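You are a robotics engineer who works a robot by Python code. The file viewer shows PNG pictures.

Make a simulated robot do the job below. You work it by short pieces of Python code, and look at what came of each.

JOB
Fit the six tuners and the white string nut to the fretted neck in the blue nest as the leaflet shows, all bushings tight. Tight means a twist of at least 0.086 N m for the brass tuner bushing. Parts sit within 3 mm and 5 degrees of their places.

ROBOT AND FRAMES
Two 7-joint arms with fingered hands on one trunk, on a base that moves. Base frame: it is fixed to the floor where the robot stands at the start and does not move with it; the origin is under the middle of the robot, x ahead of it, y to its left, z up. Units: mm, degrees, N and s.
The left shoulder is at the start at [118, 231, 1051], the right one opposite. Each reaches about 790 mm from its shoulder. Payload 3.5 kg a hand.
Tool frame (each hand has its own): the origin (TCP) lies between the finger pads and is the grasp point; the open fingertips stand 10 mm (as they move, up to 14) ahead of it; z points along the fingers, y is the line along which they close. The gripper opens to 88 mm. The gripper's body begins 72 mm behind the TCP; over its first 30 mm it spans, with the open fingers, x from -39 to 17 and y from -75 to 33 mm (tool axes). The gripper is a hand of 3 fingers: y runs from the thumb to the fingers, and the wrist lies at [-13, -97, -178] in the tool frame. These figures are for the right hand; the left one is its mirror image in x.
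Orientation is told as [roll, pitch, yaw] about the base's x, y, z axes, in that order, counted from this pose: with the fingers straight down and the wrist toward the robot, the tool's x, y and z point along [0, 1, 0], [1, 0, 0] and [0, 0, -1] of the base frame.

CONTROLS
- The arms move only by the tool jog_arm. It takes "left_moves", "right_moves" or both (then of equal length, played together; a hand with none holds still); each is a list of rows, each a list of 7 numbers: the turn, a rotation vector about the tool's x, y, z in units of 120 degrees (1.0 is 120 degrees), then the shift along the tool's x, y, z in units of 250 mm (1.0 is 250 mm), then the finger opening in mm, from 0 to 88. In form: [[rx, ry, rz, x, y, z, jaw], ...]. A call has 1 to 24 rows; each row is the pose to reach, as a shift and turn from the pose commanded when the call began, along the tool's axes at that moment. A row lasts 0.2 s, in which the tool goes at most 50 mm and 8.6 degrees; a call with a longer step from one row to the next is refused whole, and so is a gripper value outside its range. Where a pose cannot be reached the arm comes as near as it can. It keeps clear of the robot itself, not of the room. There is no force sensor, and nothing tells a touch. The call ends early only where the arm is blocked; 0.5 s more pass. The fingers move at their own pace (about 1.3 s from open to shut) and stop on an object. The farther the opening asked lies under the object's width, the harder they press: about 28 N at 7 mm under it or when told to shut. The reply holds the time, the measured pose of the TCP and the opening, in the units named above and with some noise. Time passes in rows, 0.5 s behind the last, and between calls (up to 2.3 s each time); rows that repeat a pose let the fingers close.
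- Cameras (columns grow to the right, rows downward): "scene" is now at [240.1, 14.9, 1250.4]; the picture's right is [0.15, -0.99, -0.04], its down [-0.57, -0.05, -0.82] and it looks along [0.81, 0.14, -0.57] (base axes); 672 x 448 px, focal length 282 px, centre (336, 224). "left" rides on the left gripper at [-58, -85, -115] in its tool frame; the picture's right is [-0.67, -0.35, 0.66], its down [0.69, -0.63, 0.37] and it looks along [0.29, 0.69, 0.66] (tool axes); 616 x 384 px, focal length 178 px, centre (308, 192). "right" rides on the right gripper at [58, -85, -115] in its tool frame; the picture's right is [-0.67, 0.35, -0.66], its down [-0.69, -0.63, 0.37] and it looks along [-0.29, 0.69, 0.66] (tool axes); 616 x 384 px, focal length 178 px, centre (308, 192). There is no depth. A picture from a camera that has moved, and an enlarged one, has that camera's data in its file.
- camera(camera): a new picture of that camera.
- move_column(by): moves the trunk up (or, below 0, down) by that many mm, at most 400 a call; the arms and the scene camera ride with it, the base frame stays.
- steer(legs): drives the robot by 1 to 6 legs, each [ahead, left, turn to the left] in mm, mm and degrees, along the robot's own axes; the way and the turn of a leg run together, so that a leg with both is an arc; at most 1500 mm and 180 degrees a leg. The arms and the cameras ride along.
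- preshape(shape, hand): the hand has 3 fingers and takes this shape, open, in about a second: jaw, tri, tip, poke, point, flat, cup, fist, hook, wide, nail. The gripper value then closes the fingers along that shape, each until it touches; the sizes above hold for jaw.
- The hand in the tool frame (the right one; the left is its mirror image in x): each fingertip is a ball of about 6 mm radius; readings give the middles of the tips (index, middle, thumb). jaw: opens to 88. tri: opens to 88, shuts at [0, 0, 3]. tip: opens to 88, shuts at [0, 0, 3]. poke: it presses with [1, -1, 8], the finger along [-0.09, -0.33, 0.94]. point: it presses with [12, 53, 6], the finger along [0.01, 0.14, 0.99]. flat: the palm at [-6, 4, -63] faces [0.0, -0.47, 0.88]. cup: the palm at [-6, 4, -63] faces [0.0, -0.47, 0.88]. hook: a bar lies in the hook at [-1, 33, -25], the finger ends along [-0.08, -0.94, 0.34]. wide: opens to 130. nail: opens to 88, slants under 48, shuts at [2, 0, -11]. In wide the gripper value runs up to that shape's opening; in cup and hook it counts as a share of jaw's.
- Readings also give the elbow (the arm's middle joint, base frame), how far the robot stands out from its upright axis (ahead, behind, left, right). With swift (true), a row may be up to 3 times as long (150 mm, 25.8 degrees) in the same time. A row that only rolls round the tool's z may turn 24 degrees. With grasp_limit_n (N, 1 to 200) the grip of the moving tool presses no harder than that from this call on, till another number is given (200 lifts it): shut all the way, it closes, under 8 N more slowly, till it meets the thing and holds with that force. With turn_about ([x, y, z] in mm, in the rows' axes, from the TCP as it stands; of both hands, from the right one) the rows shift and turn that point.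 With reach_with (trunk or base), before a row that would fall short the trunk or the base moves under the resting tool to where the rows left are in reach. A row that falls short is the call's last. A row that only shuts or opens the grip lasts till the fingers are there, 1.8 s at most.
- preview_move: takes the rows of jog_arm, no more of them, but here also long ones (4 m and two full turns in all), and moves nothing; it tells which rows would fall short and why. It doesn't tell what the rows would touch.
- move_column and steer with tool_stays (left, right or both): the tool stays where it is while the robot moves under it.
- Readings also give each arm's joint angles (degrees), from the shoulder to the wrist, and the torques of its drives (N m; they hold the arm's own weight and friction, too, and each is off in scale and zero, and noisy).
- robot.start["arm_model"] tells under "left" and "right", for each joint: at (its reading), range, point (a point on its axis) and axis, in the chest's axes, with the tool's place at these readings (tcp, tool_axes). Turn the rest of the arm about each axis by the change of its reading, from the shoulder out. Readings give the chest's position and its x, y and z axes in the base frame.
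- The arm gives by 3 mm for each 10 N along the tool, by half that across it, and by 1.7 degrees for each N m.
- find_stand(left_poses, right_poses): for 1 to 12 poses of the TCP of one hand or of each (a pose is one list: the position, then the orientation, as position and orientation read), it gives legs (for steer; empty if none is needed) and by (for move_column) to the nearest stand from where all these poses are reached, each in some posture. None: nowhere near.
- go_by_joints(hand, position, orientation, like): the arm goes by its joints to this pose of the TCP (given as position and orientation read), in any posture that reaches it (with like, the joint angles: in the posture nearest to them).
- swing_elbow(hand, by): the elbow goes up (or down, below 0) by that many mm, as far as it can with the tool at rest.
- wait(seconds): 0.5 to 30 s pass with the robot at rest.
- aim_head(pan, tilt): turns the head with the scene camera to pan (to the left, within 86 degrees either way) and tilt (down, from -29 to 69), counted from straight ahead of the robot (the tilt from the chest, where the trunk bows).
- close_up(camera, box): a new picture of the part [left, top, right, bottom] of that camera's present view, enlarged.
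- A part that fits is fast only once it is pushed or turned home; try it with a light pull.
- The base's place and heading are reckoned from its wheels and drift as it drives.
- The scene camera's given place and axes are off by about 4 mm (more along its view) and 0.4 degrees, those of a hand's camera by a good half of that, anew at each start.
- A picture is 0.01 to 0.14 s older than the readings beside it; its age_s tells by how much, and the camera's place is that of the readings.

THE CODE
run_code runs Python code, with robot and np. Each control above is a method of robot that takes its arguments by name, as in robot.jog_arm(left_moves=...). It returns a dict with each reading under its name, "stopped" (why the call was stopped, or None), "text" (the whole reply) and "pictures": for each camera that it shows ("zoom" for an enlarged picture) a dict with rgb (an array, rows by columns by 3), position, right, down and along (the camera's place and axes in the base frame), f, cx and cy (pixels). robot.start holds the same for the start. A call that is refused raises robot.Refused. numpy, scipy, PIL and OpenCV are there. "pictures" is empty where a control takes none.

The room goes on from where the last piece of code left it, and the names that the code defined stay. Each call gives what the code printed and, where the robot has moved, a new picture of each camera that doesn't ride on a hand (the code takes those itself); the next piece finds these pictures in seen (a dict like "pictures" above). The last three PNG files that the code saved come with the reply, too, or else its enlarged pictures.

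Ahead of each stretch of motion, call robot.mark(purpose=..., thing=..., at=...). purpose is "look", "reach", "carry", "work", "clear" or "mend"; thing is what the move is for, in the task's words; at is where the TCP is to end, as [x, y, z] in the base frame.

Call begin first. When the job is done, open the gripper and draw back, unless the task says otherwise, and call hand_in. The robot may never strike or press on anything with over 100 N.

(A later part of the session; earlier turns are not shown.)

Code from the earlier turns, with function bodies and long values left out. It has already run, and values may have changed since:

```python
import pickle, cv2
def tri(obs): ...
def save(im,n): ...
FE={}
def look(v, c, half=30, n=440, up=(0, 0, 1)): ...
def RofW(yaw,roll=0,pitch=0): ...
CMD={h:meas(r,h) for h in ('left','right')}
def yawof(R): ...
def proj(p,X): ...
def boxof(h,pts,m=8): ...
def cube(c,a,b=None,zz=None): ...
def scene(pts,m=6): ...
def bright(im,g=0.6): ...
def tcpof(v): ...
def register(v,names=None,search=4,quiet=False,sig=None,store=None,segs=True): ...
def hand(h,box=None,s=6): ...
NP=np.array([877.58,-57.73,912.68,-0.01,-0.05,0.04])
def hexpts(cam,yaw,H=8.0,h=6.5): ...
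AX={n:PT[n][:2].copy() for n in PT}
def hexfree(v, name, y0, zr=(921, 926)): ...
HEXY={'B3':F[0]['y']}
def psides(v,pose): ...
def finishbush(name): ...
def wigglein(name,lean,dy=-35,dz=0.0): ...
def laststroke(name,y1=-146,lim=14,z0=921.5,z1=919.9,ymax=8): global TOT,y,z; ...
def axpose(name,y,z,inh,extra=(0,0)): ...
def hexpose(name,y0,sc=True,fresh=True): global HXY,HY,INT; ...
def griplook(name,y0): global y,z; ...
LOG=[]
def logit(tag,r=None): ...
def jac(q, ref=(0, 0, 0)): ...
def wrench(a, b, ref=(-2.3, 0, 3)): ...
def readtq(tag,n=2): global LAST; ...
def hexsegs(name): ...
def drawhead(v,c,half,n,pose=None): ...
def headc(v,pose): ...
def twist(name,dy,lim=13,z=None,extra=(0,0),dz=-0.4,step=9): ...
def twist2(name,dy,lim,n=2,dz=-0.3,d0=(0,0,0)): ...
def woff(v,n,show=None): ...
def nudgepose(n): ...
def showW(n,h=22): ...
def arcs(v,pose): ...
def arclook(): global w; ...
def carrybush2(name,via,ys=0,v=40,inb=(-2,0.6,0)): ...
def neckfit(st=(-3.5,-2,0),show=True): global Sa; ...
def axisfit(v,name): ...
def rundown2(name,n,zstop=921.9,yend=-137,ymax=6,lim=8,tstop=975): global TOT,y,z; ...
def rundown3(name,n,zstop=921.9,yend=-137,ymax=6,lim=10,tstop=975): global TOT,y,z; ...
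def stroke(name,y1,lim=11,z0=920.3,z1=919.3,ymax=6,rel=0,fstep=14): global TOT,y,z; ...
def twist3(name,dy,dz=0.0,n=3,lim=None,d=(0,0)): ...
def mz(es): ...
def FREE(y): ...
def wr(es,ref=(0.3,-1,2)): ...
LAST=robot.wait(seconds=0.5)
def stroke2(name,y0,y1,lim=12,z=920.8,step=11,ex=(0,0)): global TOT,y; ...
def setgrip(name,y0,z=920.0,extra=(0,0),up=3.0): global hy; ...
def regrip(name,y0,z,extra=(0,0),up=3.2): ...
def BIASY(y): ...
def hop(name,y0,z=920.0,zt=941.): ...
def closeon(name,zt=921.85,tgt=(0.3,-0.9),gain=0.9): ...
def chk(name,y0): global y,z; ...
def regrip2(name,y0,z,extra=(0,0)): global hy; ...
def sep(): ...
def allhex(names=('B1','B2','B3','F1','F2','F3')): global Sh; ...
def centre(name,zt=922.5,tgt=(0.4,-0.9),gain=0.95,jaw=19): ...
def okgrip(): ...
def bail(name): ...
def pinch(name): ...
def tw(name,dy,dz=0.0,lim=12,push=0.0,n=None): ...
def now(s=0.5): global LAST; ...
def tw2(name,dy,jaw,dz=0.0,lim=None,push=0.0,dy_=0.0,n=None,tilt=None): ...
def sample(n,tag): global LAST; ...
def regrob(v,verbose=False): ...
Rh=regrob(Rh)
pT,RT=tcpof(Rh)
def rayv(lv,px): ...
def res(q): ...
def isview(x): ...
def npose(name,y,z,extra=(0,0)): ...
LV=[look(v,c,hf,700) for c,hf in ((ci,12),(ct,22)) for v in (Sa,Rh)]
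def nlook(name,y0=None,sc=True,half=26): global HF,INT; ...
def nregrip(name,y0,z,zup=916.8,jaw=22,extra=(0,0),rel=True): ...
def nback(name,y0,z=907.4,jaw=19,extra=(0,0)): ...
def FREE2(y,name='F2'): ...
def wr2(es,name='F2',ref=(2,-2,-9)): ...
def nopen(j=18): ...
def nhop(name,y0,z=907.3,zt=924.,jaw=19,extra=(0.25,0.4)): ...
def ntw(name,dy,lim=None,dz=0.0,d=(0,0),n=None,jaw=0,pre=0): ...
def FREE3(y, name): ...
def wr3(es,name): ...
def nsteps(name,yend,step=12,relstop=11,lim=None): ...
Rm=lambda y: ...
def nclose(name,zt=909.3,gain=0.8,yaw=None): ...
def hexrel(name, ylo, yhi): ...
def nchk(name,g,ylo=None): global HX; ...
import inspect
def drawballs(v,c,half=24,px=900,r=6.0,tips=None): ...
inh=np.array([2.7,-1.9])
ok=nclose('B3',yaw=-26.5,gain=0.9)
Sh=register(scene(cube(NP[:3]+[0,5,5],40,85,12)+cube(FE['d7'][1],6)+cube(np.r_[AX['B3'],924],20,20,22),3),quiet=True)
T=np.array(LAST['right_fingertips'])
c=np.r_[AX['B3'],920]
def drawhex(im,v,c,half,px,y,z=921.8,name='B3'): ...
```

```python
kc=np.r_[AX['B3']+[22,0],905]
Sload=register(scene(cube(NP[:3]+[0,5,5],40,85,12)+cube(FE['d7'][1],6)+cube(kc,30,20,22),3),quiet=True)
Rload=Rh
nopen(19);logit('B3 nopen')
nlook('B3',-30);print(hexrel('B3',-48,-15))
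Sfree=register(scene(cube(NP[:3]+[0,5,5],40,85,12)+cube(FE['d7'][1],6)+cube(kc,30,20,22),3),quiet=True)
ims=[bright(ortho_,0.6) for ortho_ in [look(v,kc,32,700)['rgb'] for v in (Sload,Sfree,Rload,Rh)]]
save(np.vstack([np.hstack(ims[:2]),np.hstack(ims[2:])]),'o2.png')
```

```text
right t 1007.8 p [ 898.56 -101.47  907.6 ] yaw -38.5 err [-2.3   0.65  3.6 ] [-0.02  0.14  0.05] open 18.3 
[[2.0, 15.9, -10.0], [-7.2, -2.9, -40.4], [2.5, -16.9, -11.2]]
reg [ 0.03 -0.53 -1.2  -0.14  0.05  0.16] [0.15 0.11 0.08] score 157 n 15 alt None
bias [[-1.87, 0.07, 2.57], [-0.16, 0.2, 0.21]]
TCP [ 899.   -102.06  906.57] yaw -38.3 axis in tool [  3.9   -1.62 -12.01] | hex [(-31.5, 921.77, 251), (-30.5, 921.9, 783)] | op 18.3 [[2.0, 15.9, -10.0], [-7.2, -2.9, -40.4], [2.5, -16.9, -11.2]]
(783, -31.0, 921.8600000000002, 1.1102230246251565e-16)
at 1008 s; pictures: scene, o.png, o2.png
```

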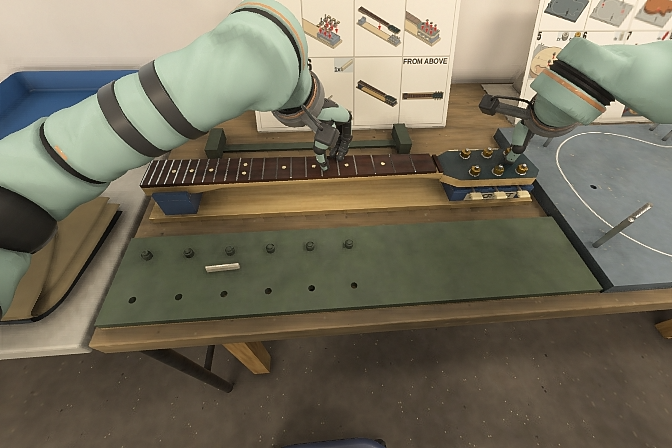

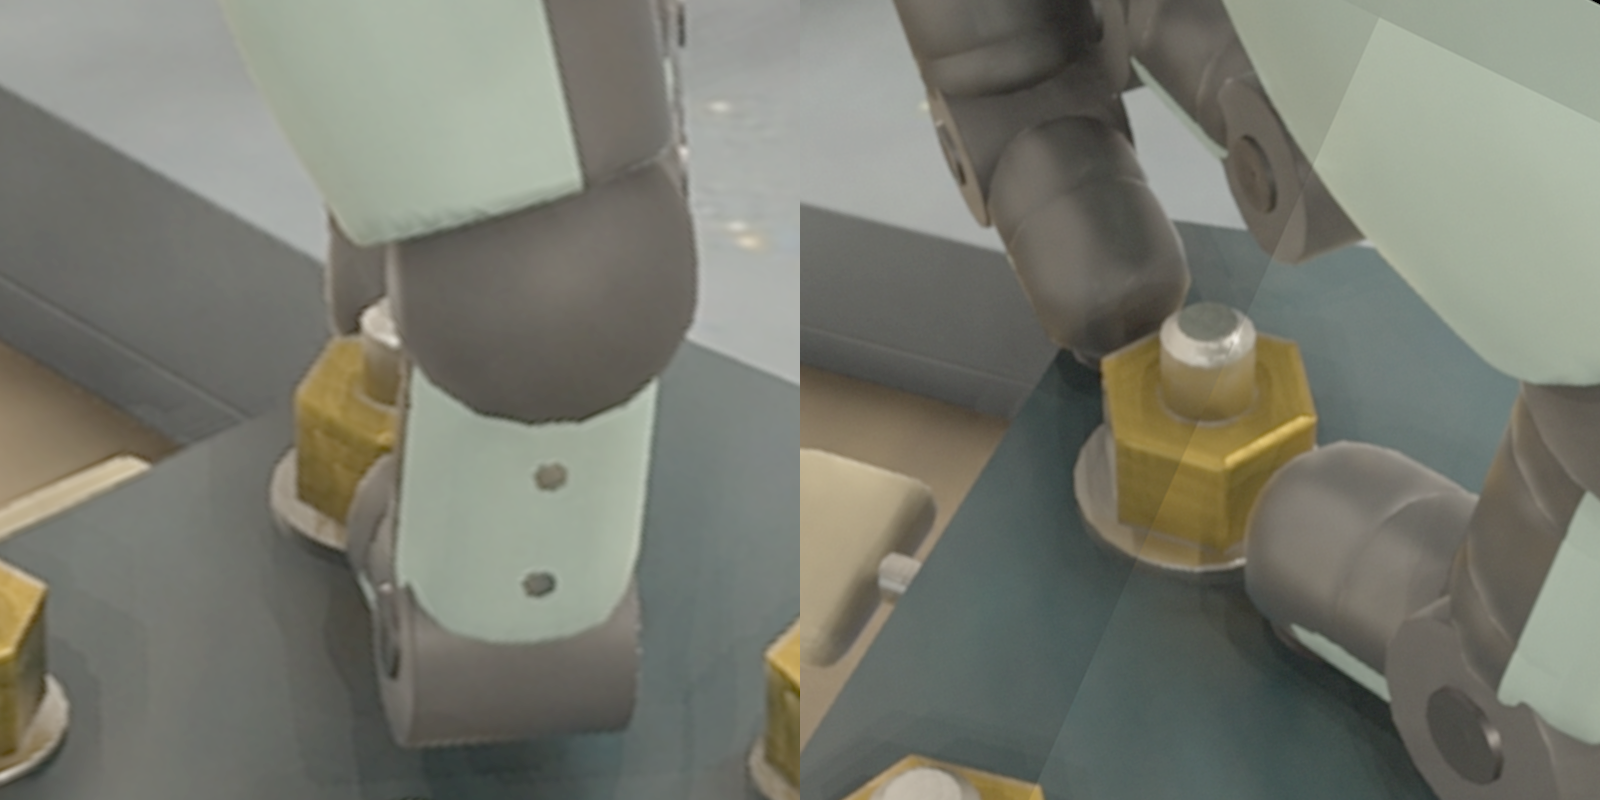

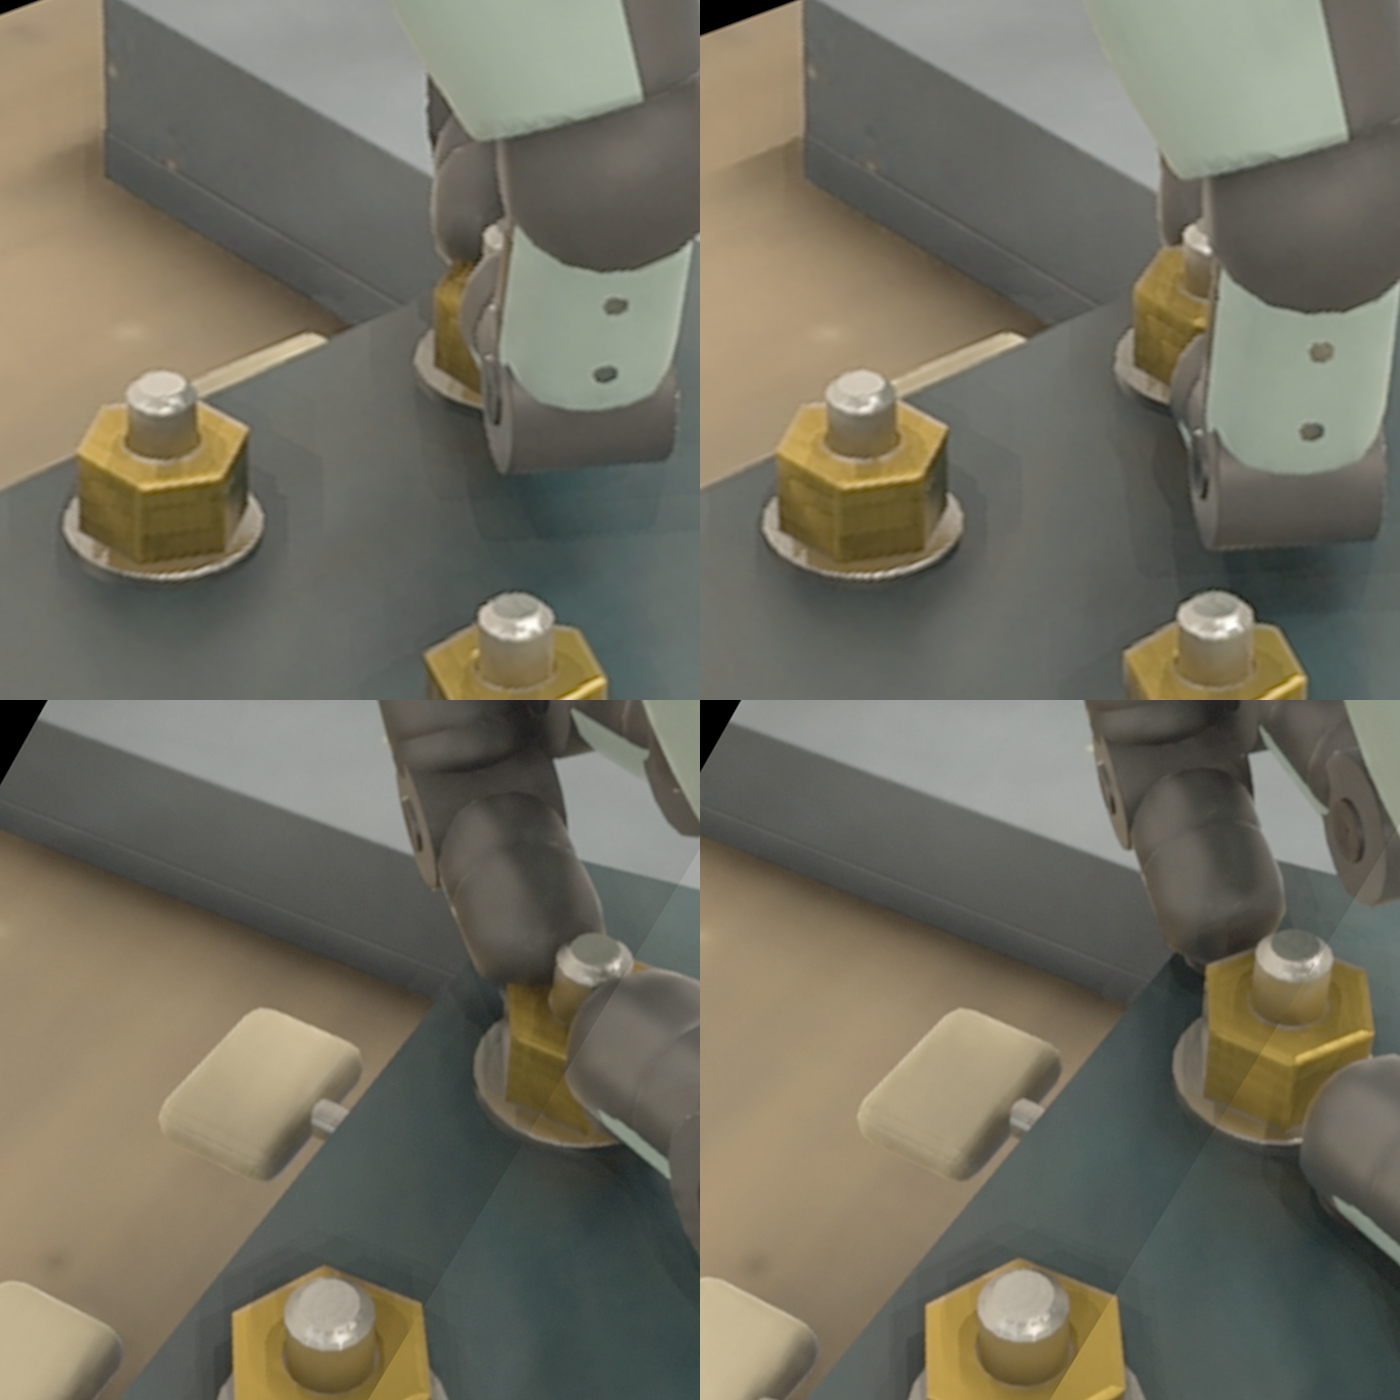

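```python
HEXY['B3']=-91.0
import linecache
ks=sorted([k for k in linecache.cache if k.startswith('code')],key=lambda s:int(s[4:]));print(ks[0],ks[-1],len(ks))
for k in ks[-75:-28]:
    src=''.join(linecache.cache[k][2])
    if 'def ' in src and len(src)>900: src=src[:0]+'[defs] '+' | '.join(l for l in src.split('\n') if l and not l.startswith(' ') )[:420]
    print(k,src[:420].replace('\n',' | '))
```

```text
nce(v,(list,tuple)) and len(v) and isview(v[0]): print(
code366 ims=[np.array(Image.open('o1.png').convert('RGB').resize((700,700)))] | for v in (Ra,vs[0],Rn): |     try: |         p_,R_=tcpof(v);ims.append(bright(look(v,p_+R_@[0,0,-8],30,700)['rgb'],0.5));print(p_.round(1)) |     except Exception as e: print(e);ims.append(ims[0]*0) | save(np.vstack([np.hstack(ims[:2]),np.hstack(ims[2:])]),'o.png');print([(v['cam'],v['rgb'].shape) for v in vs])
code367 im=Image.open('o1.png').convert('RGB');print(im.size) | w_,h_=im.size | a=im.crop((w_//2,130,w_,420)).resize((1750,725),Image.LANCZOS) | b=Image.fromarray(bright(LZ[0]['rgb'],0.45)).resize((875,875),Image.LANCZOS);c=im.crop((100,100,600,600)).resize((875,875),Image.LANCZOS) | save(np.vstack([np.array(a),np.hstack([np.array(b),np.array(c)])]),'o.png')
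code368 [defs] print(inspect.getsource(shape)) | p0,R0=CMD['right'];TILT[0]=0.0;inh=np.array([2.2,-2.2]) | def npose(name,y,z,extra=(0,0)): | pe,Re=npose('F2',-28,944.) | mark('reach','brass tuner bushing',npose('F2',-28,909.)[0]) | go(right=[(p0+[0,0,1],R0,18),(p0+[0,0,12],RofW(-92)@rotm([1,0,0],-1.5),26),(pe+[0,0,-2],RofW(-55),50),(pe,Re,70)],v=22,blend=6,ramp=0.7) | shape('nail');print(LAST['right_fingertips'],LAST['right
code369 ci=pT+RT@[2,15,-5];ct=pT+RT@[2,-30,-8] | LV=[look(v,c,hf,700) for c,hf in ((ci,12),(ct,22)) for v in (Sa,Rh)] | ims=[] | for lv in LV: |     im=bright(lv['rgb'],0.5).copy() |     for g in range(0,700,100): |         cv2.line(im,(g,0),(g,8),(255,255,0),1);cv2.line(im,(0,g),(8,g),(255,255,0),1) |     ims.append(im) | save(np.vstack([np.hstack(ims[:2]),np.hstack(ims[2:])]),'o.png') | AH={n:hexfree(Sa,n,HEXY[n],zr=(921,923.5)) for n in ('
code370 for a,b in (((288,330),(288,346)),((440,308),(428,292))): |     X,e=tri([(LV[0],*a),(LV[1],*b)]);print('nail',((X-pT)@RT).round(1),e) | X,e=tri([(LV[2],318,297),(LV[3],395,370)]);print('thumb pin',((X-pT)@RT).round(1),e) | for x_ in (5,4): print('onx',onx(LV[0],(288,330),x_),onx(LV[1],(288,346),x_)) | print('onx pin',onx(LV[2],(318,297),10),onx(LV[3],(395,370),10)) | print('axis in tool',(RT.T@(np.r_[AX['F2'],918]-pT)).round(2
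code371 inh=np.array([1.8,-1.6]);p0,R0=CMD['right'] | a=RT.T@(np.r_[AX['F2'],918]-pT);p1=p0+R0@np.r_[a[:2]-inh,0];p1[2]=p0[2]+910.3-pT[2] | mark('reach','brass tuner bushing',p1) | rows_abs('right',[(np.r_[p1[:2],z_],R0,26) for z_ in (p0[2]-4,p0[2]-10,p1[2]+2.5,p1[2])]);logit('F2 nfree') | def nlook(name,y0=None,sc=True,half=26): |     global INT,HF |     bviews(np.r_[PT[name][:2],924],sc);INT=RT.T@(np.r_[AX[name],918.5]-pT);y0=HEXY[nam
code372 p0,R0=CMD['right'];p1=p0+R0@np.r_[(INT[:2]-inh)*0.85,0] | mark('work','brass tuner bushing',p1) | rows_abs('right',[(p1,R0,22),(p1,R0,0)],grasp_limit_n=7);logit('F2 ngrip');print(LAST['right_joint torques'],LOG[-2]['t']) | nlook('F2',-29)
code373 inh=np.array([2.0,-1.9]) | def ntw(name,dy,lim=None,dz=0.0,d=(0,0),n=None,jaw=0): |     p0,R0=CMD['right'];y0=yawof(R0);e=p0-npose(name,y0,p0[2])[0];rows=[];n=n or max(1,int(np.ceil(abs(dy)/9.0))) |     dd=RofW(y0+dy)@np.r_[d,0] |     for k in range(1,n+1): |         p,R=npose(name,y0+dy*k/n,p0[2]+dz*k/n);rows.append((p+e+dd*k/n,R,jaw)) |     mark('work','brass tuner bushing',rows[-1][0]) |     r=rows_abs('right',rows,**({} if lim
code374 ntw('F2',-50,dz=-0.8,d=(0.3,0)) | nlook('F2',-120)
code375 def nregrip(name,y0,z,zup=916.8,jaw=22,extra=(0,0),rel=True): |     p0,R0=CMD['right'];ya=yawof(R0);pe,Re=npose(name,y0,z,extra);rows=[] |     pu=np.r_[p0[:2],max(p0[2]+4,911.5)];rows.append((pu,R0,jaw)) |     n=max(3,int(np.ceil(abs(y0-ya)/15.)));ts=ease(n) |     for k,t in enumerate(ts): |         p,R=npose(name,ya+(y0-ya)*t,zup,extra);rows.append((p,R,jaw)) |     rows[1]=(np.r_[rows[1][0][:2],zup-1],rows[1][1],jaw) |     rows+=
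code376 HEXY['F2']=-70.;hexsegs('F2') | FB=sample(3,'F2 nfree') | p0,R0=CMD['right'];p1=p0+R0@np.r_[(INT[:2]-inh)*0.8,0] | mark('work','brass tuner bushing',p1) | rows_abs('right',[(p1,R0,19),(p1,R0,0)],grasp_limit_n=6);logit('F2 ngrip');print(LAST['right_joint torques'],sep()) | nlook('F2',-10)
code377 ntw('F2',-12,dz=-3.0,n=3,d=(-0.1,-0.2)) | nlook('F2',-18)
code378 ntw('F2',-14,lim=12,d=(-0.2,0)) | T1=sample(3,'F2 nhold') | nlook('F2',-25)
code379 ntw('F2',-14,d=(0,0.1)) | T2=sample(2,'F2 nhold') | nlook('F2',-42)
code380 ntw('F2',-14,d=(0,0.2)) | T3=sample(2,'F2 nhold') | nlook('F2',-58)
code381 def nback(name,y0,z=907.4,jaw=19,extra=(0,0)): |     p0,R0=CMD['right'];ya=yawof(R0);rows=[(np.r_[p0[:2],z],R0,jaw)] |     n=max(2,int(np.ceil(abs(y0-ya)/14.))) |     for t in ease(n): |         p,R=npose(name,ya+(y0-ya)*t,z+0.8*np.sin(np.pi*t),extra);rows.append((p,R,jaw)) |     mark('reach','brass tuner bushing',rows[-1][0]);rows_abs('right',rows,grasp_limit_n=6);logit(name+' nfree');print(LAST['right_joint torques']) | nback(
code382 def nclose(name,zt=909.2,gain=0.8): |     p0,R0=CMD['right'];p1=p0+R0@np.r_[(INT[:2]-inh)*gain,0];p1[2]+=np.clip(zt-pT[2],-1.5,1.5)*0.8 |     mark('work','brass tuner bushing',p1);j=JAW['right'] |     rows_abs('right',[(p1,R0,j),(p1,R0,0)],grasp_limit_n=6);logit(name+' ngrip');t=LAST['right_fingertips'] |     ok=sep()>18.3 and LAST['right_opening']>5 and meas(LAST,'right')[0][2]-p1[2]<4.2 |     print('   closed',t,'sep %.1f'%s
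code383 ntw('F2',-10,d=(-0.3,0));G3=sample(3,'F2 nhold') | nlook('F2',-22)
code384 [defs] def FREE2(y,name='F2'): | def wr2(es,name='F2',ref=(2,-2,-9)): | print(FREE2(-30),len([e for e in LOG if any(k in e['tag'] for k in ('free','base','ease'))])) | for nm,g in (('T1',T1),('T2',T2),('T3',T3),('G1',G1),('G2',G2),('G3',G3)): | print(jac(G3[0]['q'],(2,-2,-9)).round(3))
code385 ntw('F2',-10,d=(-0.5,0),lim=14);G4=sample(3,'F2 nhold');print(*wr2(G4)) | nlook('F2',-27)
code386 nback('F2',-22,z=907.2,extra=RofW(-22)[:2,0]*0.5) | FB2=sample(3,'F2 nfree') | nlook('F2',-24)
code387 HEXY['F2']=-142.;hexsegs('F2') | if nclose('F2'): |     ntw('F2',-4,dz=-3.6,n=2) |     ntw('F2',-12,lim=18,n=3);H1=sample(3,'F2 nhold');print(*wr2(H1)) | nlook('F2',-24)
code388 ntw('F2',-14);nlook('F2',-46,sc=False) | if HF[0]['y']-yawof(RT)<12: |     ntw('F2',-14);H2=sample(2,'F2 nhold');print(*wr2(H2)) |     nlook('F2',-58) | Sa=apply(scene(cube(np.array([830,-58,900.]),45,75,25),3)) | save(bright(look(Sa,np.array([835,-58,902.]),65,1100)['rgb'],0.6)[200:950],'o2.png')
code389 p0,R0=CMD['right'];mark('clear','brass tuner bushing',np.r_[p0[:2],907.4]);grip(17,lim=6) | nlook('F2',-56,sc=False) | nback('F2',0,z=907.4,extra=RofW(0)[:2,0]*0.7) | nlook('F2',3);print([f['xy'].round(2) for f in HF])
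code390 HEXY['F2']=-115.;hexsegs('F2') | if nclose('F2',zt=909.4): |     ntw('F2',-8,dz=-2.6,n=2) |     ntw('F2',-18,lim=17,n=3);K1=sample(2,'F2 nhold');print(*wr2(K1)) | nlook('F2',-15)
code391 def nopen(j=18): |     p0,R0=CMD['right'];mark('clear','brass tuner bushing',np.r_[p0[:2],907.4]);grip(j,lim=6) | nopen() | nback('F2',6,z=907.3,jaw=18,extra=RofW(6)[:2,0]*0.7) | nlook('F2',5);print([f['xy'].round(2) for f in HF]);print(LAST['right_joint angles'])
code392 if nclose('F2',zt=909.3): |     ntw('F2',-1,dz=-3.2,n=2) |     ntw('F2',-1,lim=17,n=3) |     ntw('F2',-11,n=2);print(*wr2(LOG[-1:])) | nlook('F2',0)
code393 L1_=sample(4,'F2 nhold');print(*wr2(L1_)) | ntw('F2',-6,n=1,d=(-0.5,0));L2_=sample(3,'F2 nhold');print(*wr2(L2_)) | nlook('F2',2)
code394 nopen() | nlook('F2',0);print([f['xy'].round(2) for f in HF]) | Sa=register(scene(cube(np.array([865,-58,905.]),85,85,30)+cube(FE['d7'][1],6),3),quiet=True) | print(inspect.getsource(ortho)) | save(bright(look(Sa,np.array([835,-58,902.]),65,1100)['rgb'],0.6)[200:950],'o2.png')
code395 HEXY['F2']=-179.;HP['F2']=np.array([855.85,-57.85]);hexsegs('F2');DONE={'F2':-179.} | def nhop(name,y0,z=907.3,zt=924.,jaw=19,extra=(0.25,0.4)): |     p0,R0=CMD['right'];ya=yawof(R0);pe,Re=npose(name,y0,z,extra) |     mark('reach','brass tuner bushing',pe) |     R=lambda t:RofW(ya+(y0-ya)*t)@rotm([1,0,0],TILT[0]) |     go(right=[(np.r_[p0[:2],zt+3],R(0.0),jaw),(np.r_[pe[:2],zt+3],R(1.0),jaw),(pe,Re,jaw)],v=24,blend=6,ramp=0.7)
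at 1008 s; pictures: none, as the robot has not moved
```

```python
last=None
for i,e in enumerate(LOG[:len(LOG)-110]):
    T=np.array(e['tips']);s=np.linalg.norm(T[0]-T[2])
    key=(e['tag'],round(s,1),e['op'])
    if key==last: continue
    last=key
    print(i,e['tag'],'sep %.1f op %.1f'%(s,e['op']),T[0],T[2],'mid z',T[1][2],'z %.1f yaw %.0f'%(e['p'][2],yawof(e['R'])))
```

```text
8.9 op 8.0 [6.1 3.6 0.8] [ 2.1 -4.3  0.7] mid z 3.1 z 921.2 yaw -95
1 F3 open sep 34.7 op 20.6 [ 6.4 16.   3. ] [  0.5 -18.2   2.8] mid z 3.8 z 921.2 yaw -95
2 F3 free sep 33.9 op 20.5 [ 6.4 16.   3. ] [  0.4 -17.4   2.6] mid z 3.8 z 920.7 yaw -95
4 F3 grip sep 14.3 op 5.4 [7.3 4.5 2.9] [ 1.  -8.3  1.8] mid z 3.6 z 920.7 yaw -95
5 F3 twist sep 9.6 op 4.2 [6.4 0.9 1.2] [-1.3 -4.8  0.7] mid z 3.9 z 920.3 yaw -115
6 F3 twist sep 9.5 op 3.9 [6.4 0.9 1.2] [-1.1 -4.8  0.2] mid z 3.9 z 920.3 yaw -115
7 F3 twist sep 9.2 op 4.4 [6.4 0.3 1.5] [-1.1 -4.8  0.2] mid z 3.9 z 919.9 yaw -130
9 F3 free sep 34.5 op 21.3 [ 8.4 16.1  3.7] [  0.9 -17.6   3. ] mid z 2.8 z 919.9 yaw -130
10 F3 free sep 34.1 op 21.3 [ 8.4 16.1  3.7] [ -0.1 -16.9   3.5] mid z 2.8 z 919.9 yaw -130
11 F3 free sep 34.1 op 21.4 [ 8.4 16.1  3.7] [ -0.1 -16.9   3.5] mid z 2.8 z 920.4 yaw -111
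12 F3 grip sep 13.0 op 2.6 [6.3 3.8 3.5] [ 0.4 -7.6  1.7] mid z 4.0 z 920.4 yaw -111
13 F3 twist sep 9.8 op 0.6 [6.6 0.8 2.4] [-1.5 -4.5  1.1] mid z 5.5 z 918.9 yaw -133
15 F3 free2 sep 34.5 op 20.7 [ 6.9 15.9  3.3] [  0.2 -17.9   3.2] mid z 3.1 z 919.3 yaw -109
17 F3 twist sep 8.1 op 0.2 [ 4.5 -4.3  0.2] [-1.4  1.3  0. ] mid z 5.7 z 918.4 yaw -145
18 F3 twist sep 11.9 op 0.2 [ 5.5 -3.9 -0.3] [-3.5  3.8 -0.8] mid z 5.2 z 918.4 yaw -145
19 F3 twist sep 11.8 op 0.2 [ 5.1 -4.3  0.2] [ 0.4  6.4 -1.6] mid z 5.3 z 918.4 yaw -145
20 F3 free3 sep 36.5 op 21.9 [ 6.8 17.4  2.9] [ -0.5 -18.4   2.3] mid z 3.3 z 927.4 yaw -145
21 B2g sep 11.5 op 3.7 [5.9 0.2 1.8] [-5.1 -2.8  0.6] mid z 3.8 z 918.9 yaw -142
22 B2 free sep 34.9 op 22.1 [ 7.2 16.9  3. ] [ -0.2 -17.2   2.6] mid z 2.6 z 918.8 yaw -101
23 B2 twist sep 15.9 op 1.6 [8.5 4.9 3.4] [-5.  -2.5 -0.5] mid z 6.0 z 918.2 yaw -126
24 B2 free sep 35.2 op 20.1 [ 7.4 16.3  4. ] [  0.7 -18.2   2.4] mid z 3.0 z 918.8 yaw -98
25 B2 twist sep 10.6 op 0.0 [ 5.1 -5.6 -0.5] [-3.5  0.6 -0.2] mid z 5.4 z 918.2 yaw -112
26 F1 run sep 20.1 op 6.9 [6.4 8.8 3.8] [-1.1 -9.7  1.7] mid z 3.1 z 920.8 yaw -137
27 F1 run sep 12.7 op 1.8 [7.4 5.  2.9] [ 0.3 -5.3  0.5] mid z 3.5 z 920.0 yaw -137
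28 F1 tip run sep 19.2 op 9.0 [1.2 8.4 3.3] [  0.6 -10.8   2.3] mid z -49.7 z 920.2 yaw -137
29 F1 run sep 19.3 op 8.7 [1.2 8.4 3.3] [ -0.9 -10.8   2.2] mid z -49.7 z 920.0 yaw -137
30 F1 run sep 21.6 op 9.1 [1.2 8.4 3.3] [ -0.2 -13.1   2.2] mid z -48.8 z 919.9 yaw -137
31 F1 run sep 21.6 op 10.7 [1.2 8.4 3.3] [ -0.2 -13.1   2.2] mid z -49.6 z 919.9 yaw -137
32 F1 run sep 20.8 op 7.0 [0.8 8.2 3. ] [ -1.  -12.5   2. ] mid z -49.6 z 919.9 yaw -137
33 F1 stroke sep 11.2 op 8.8 [0.7 5.9 1.9] [ 0.2 -5.  -0.4] mid z -49.6 z 919.3 yaw -130
34 F1 free sep 33.5 op 22.9 [-0.2 16.6  2.5] [ -0.1 -16.9   2.7] mid z -40.2 z 919.8 yaw -63
35 F1 grip sep 19.8 op 10.5 [0.9 9.5 2.6] [ -1.  -10.2   2. ] mid z -44.1 z 919.8 yaw -63
36 F1 twist sep 14.8 op 8.7 [1.5 5.8 1.4] [-0.9 -8.8  0.9] mid z -48.6 z 918.3 yaw -95
37 F1 twist sep 14.8 op 8.4 [1.5 5.8 1.4] [-0.9 -8.8  0.9] mid z -49.0 z 920.2 yaw -95
38 F1 twist sep 14.1 op 7.2 [1.8 6.1 2.9] [-1.8 -7.3  0.6] mid z -49.0 z 920.2 yaw -117
39 F1 free sep 32.9 op 18.5 [ 1.2 16.4  4. ] [ -0.2 -16.4   2.6] mid z -40.2 z 920.1 yaw -88
40 F1 twist sep 20.0 op 6.5 [0.5 8.9 3.5] [ -2.  -10.9   2.4] mid z -47.0 z 920.9 yaw -108
41 F1 twist sep 20.7 op 5.7 [3.2 9.1 3.7] [ -2.  -10.9   2.4] mid z -49.1 z 920.9 yaw -117
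42 F1 twist sep 19.6 op 6.2 [3.2 9.1 3.7] [ -0.8 -10.    1.5] mid z -49.1 z 920.9 yaw -117
43 F1 twist sep 19.2 op 6.1 [1.8 9.3 3.7] [-0.7 -9.7  1.9] mid z -49.1 z 920.9 yaw -131
44 F1 twist sep 20.2 op 6.1 [0.8 9.2 3.2] [  1.5 -11.    2.2] mid z -49.1 z 920.7 yaw -148
45 F1 twist sep 12.9 op 0.8 [3.3 3.6 2.7] [-5.3 -5.8  0.8] mid z -47.2 z 920.8 yaw -112
46 F1 free sep 35.1 op 23.5 [ 0.3 17.4  3. ] [ -0.2 -17.7   2. ] mid z -39.7 z 920.0 yaw -84
47 F1 twist sep 12.7 op 4.8 [4.7 5.4 2. ] [-2.6 -4.8  0.3] mid z -46.6 z 920.8 yaw -97
48 F1 free sep 33.6 op 20.9 [ 0.5 15.6  2.4] [  0.3 -18.    3. ] mid z -39.9 z 920.0 yaw -71
49 F1 grip sep 21.8 op 7.7 [ 0.7 10.5  3. ] [  0.  -11.3   2.4] mid z -44.7 z 920.3 yaw -71
50 F1 twist sep 20.8 op 8.5 [0.8 9.1 2.9] [ -2.1 -11.5   2.3] mid z -48.7 z 920.7 yaw -87
51 F1 twist sep 21.5 op 7.3 [ 0.5 10.   2.8] [ -3.3 -11.1   1.3] mid z -48.7 z 920.7 yaw -97
52 F2 free sep 33.6 op 20.5 [ 0.3 16.   3.6] [  0.  -17.6   2.4] mid z -39.4 z 920.0 yaw -16
53 F2 grip sep 15.8 op 5.3 [1.8 7.  2.2] [-0.3 -8.7  2.7] mid z -39.0 z 919.1 yaw -16
54 F2 grip sep 19.4 op 8.2 [0.5 8.4 2.9] [  0.5 -11.    2.9] mid z -47.6 z 920.7 yaw -16
55 F2 twist sep 19.2 op 8.4 [0.5 8.4 2.9] [ -3.6 -10.3   1.8] mid z -49.9 z 921.0 yaw -58
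56 F2 twist sep 21.8 op 7.6 [ 0.6 10.1  2.8] [ -1.8 -11.6   2.5] mid z -49.9 z 921.1 yaw -94
57 F2 twist sep 20.3 op 6.7 [ 1.5 10.2  4.8] [-0.4 -9.7  1.3] mid z -49.9 z 921.1 yaw -108
58 F2 free sep 32.2 op 20.6 [ 0.3 15.9  2.7] [  0.3 -16.3   1.8] mid z -40.1 z 920.6 yaw -79
59 F2 grip sep 22.1 op 10.1 [ 1.4 10.6  2.8] [  1.1 -11.5   2.9] mid z -43.8 z 920.8 yaw -79
60 F2 twist sep 20.5 op 7.2 [-0.1  9.1  4.4] [ -2.8 -11.2   2.7] mid z -48.7 z 921.0 yaw -105
61 F2 twist sep 8.5 op 7.3 [ 6.6 -0.5  0.2] [-1.5 -2.9  0.6] mid z -48.7 z 921.0 yaw -111
62 F2 free sep 34.8 op 21.4 [-0.1 17.3  2.5] [  0.6 -17.4   0.7] mid z -38.2 z 920.7 yaw -76
63 F2 grip sep 21.6 op 11.7 [-0.6 10.4  3.3] [ -0.7 -11.1   1.4] mid z -43.5 z 920.8 yaw -76
64 F2 twist sep 19.9 op 10.8 [1.3 9.1 3.8] [ -2.8 -10.1   0.8] mid z -48.7 z 921.0 yaw -102
65 F2 free sep 33.6 op 20.1 [-0.2 15.9  3.5] [  0.5 -17.7   3.2] mid z -39.5 z 920.4 yaw -78
66 F2 grip sep 18.3 op 0.2 [1.3 7.7 5.9] [  0.2 -10.3   2.9] mid z -40.3 z 919.9 yaw -78
67 F2 free sep 34.3 op 21.7 [ 0.1 17.   3.5] [  0.5 -17.2   0.4] mid z -39.8 z 921.6 yaw -27
69 F2 grip sep 17.0 op 10.0 [1.5 7.6 3.6] [ 0.4 -9.1  0.6] mid z -39.8 z 920.1 yaw -27
70 F2 free sep 34.0 op 21.2 [ 0.7 16.3  3.5] [  0.2 -17.6   1.3] mid z -39.8 z 919.9 yaw -8
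72 F2 grip sep 11.6 op 0.1 [0.4 5.4 4.3] [ 0.6 -6.1  3. ] mid z -39.8 z 920.7 yaw -8
73 F2 free sep 33.9 op 21.7 [ 0.1 16.2  4.1] [ -0.2 -17.7   2.8] mid z -39.3 z 920.8 yaw -8
74 F2 grip3 sep 11.1 op 0.0 [1.  4.9 3.5] [-0.3 -6.1  3.3] mid z -39.3 z 920.8 yaw -8
75 F2 free sep 34.0 op 23.1 [-0.1 17.8  3.4] [  0.7 -16.2   1.8] mid z -40.3 z 921.1 yaw -8
77 F2 grip11 sep 15.3 op 12.6 [1.6 6.8 1.7] [-0.1 -8.4  1. ] mid z -40.8 z 920.1 yaw -8
78 F2 held sep 22.4 op 8.6 [-0.3 10.4  3.5] [ -0.1 -12.    2.5] mid z -40.9 z 920.1 yaw -8
79 F2 twist sep 24.5 op 8.6 [ 0.  11.7  4.1] [  0.2 -12.8   3.4] mid z -40.9 z 920.3 yaw -64
80 F2 base sep 24.5 op 8.6 [ 0.  11.7  4.1] [  0.2 -12.8   3.4] mid z -40.9 z 920.3 yaw -64
81 F2 base sep 24.5 op 8.7 [ 0.  11.7  4.1] [  0.2 -12.8   3.4] mid z -40.9 z 920.3 yaw -64
86 F2 twist sep 23.2 op 8.6 [-0.8 11.2  4.1] [ -0.7 -11.9   2.5] mid z -40.9 z 919.8 yaw -49
87 F2 firm sep 15.9 op 8.6 [1.3 8.1 2.4] [-0.2 -7.7  1.6] mid z -41.7 z 919.8 yaw -49
88 F2 firm sep 7.7 op 7.3 [2.3 4.1 1.5] [ 0.1 -3.3  0.9] mid z -45.0 z 919.8 yaw -49
89 F2 firm sep 10.1 op 6.4 [1.4 4.3 1.8] [-0.2 -5.6  0.8] mid z -48.3 z 919.8 yaw -49
90 F2 ease sep 25.8 op 12.3 [ 0.4 12.2  2.9] [ -0.3 -13.6   2.1] mid z -39.0 z 919.8 yaw -49
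91 F2 ease sep 25.8 op 12.4 [ 0.4 12.2  2.9] [ -0.3 -13.6   2.1] mid z -39.0 z 919.8 yaw -49
93 F2 free sep 31.6 op 17.8 [ 0.2 15.1  2.4] [ -0.3 -16.5   0.9] mid z -39.0 z 920.5 yaw -36
94 F2 grip sep 12.1 op 10.7 [2.3 5.6 1.8] [ 0.4 -6.3  0.6] mid z -49.0 z 920.6 yaw -36
95 F2 twist sep 24.4 op 10.8 [-0.3 11.9  4.2] [  0.1 -12.5   3. ] mid z -39.2 z 920.9 yaw -96
96 F2 nfree sep 39.4 op 24.7 [ 2.  19.3 -9.3] [  1.6 -20.  -11.3] mid z -39.2 z 908.2 yaw -28
97 F2 ngrip sep 21.2 op 8.3 [  2.9   8.7 -10.2] [  2.6 -12.5 -11.2] mid z -44.0 z 908.2 yaw -28
98 F2 ntwist sep 18.4 op 6.0 [  2.9   8.7 -10.2] [  2.3  -9.5 -13. ] mid z -48.9 z 908.2 yaw -73
99 F2 ntwist sep 18.1 op 6.0 [  3.6   8.3 -10.4] [  1.4  -9.4 -13.2] mid z -48.9 z 907.4 yaw -123
100 F2 nfree sep 33.9 op 22.2 [  2.   16.6 -10.6] [  2.2 -17.3 -11.8] mid z -40.6 z 907.3 yaw -12
at 1008 s; pictures: none, as the robot has not moved
```

```python
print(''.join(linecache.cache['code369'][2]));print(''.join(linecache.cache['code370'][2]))
for a,b in (((288,330),(288,346)),((440,308),(428,292))):
    X,e=tri([(LV[0],*a),(LV[1],*b)]);p_,R_=tcpof(LV[1]) if 'tcp' in LV[1] else (None,None);print(X,e,p_)
print(LV[1].keys())
ims=[bright(lv['rgb'],0.5) for lv in LV]
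save(np.vstack([np.hstack(ims[:2]),np.hstack(ims[2:])]),'o.png')
```

```text
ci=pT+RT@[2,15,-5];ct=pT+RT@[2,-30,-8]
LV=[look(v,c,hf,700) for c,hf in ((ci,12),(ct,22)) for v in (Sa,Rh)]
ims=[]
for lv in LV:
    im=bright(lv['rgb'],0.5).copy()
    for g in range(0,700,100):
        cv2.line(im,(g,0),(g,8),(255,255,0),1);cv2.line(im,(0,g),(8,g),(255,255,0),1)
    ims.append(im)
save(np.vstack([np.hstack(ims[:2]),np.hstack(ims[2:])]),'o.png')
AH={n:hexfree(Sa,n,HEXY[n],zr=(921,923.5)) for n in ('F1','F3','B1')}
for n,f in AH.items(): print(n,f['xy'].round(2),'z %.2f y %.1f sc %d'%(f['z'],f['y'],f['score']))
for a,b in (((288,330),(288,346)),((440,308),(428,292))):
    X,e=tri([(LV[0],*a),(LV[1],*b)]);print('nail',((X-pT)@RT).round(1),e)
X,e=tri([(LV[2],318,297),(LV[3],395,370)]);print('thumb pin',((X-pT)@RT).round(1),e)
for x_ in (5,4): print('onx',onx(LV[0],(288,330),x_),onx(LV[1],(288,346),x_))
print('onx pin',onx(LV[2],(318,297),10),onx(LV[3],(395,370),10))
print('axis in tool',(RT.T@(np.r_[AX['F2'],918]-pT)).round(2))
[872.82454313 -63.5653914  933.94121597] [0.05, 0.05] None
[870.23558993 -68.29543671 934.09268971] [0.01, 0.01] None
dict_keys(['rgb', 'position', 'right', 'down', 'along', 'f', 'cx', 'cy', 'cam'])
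at 1008 s; pictures: o.png
```

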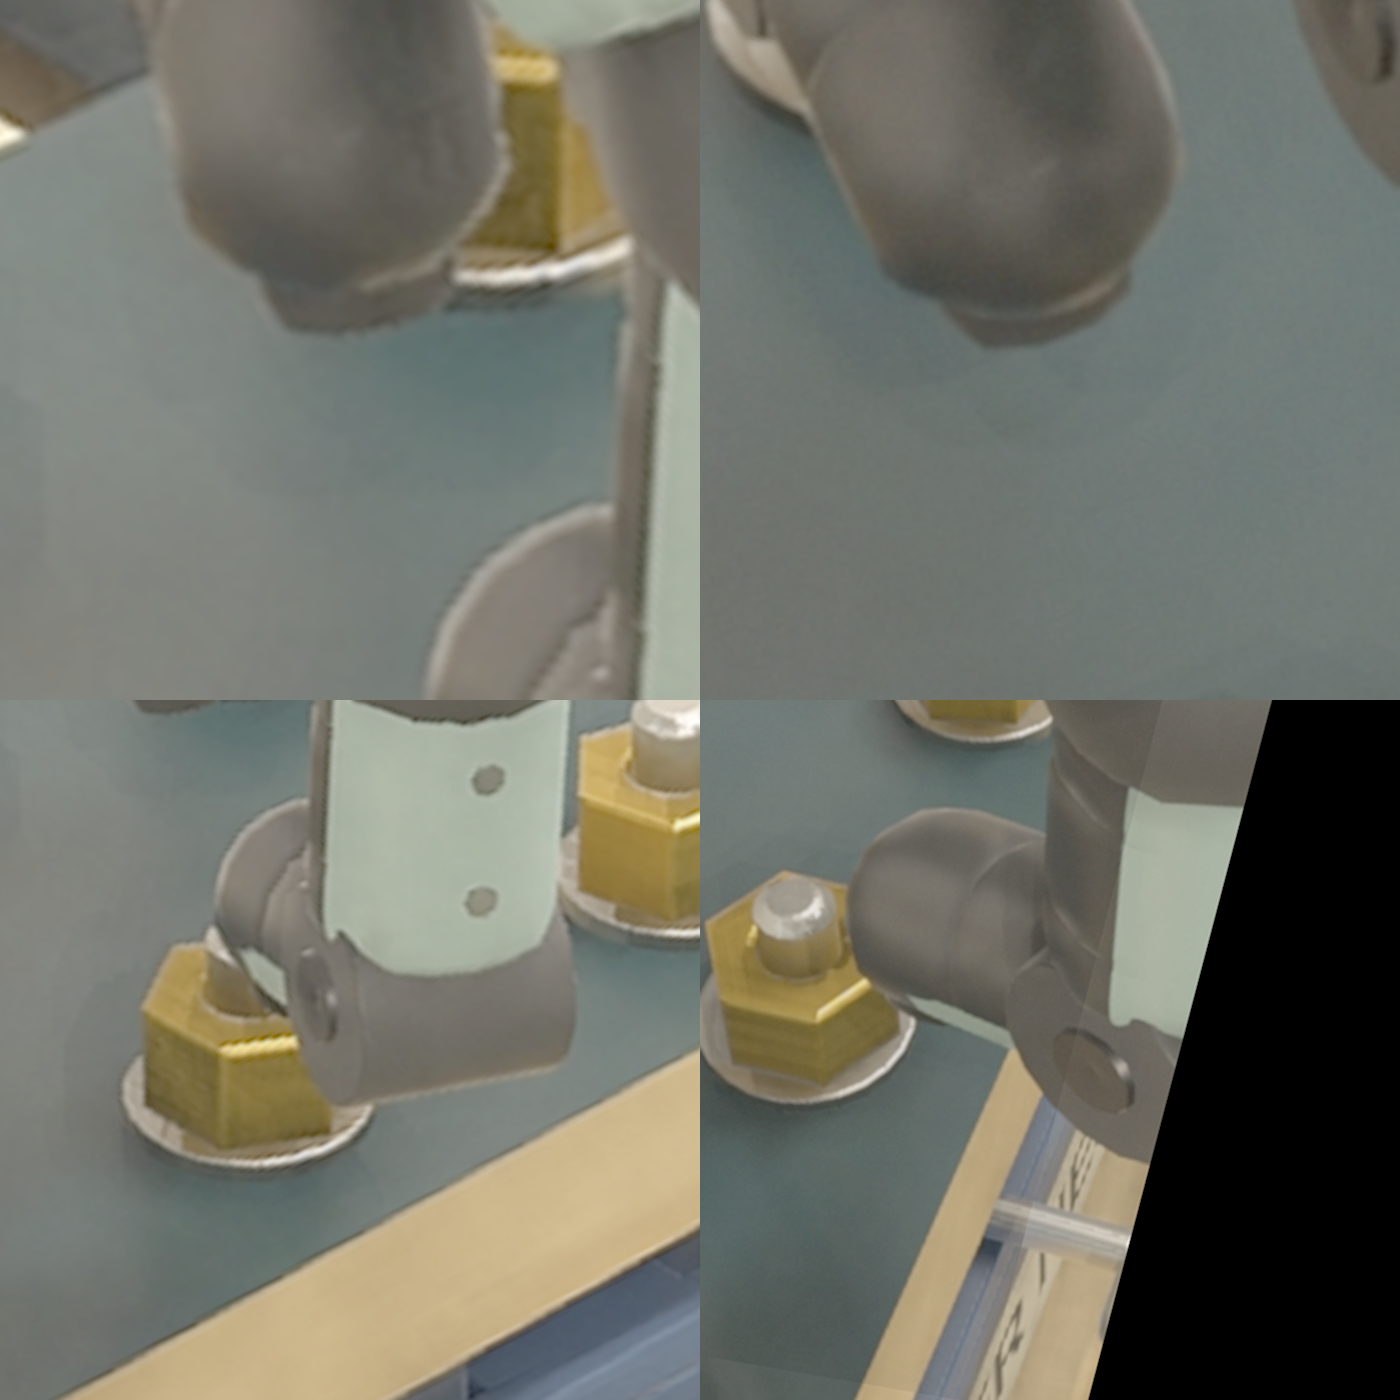

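```python
R_=RofW(-28)
for bc in (((340,128),(315,150)),((340,135),(312,155))):
    B,e=tri([(LV[0],*bc[0]),(LV[1],*bc[1])]);print('ball',B.round(1),e)
    for a,b in (((288,330),(288,346)),((440,308),(428,292))):
        X,e=tri([(LV[0],*a),(LV[1],*b)]);print('  nail-ball in tool',((X-B)@R_).round(1))
lz=hand('right',boxof('right',cube(pT+RT@[2,0,-10],22,22,12),3))
lz=regrob(lz) if False else lz
v=dict(Rh)
save(np.hstack([bright(look(Rh,pT+RT@np.array([2,13,-8.]),10,800)['rgb'],0.45),bright(look(Rh,pT+RT@np.array([2,-15,-8.]),12,800)['rgb'],0.45)]),'o.png')
```

```text
ball [873.6 -66.5 940.4] [0.18, 0.18]
  nail-ball in tool [ 2.3 -2.1  6.4]
  nail-ball in tool [-3.1 -2.1  6.3]
ball [873.9 -66.8 939.9] [0.19, 0.19]
  nail-ball in tool [ 2.4 -2.4  5.9]
  nail-ball in tool [-3.  -2.5  5.8]
at 1008 s; pictures: o.png
```

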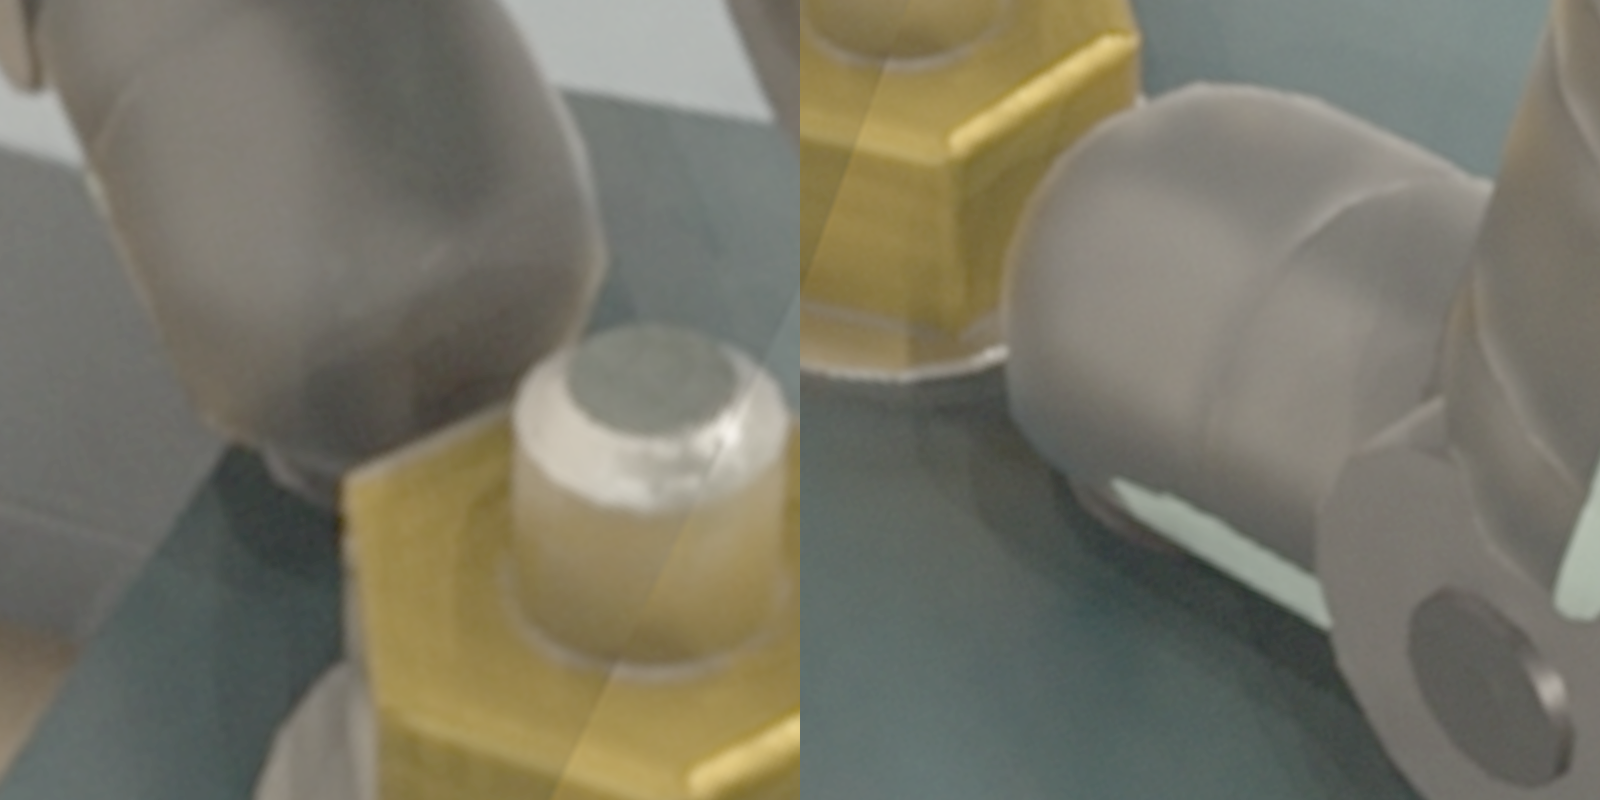

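```python
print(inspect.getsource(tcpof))
c_t=RT.T@(Rh['position']-pT);print('cam in tool',c_t.round(2))
# the stored look was aimed at ci=pT+RT@[2,15,-5]; both looks cross there
ci_,e=tri([(LV[0],350,350),(LV[1],350,350)]);ct_,e2=tri([(LV[2],350,350),(LV[3],350,350)])
print(ci_,e,ct_,e2)
# rebuild the pose from three known tool points
A=np.array([c_t,[2,15,-5],[2,-30,-8]]);Bw=np.array([LV[1]['position'],ci_,ct_])
U,S_,Vt=np.linalg.svd((Bw-Bw.mean(0)).T@(A-A.mean(0)));Ro=U@np.diag([1,1,np.linalg.det(U@Vt)])@Vt;po=Bw.mean(0)-Ro@A.mean(0);print(po,yawof(Ro),(A@Ro.T+po-Bw).round(2))
for a,b in (((288,330),(288,346)),((440,308),(428,292)),((340,128),(315,150))):
    X,e=tri([(LV[0],*a),(LV[1],*b)]);print(((X-po)@Ro).round(1))
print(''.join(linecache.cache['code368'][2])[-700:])
```

```text
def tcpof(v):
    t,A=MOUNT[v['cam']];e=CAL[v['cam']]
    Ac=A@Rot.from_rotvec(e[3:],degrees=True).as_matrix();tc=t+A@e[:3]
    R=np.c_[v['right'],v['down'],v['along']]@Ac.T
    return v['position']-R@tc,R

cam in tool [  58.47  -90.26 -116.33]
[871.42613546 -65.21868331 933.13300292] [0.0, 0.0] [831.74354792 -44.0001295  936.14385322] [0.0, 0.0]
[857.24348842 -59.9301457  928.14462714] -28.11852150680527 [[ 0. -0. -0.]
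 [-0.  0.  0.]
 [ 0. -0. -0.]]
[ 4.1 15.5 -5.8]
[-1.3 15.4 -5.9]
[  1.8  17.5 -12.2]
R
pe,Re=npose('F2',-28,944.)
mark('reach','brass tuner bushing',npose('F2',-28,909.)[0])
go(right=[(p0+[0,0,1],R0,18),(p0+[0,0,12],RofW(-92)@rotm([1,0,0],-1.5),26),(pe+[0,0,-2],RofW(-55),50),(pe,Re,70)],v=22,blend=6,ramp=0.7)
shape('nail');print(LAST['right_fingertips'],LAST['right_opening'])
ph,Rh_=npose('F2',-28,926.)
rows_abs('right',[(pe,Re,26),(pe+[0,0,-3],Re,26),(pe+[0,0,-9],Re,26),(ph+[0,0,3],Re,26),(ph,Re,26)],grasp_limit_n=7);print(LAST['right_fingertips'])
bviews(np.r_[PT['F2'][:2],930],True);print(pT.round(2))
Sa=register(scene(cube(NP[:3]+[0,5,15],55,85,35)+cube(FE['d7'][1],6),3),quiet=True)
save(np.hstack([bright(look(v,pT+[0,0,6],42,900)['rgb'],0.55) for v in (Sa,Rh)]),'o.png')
at 1008 s; pictures: none, as the robot has not moved
```

```python
H0=allhex(('B1','B2','F1','F2','F3'))
for n in ('B2','F3','F2'):
    try:
        f=hexfree(Rh,n,HEXY[n],zr=(921,923.5));print('hand',n,f['y'],round(f['z'],2),f['score'])
    except Exception as e: print(n,e)
```

```text
B1 axis [900.24 -18.33] z 921.94 yaw -132.0 (was -132.5) score 843
B2 axis [900.49 -58.14] z 921.93 yaw -84.5 (was -85.5) score 713
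F1 axis [856.28 -18.23] z 921.87 yaw -66.0 (was -66.0) score 1027
F2 axis [855.88 -58.13] z 921.77 yaw -175.5 (was -175.0) score 766
F3 axis [856.05 -98.16] z 921.90 yaw -164.0 (was -163.0) score 846
hand B2 -82.0 922.44 1120
hand F3 -163.5 921.97 807
hand F2 -173.5 922.23 1113
at 1008 s; pictures: o.png
```

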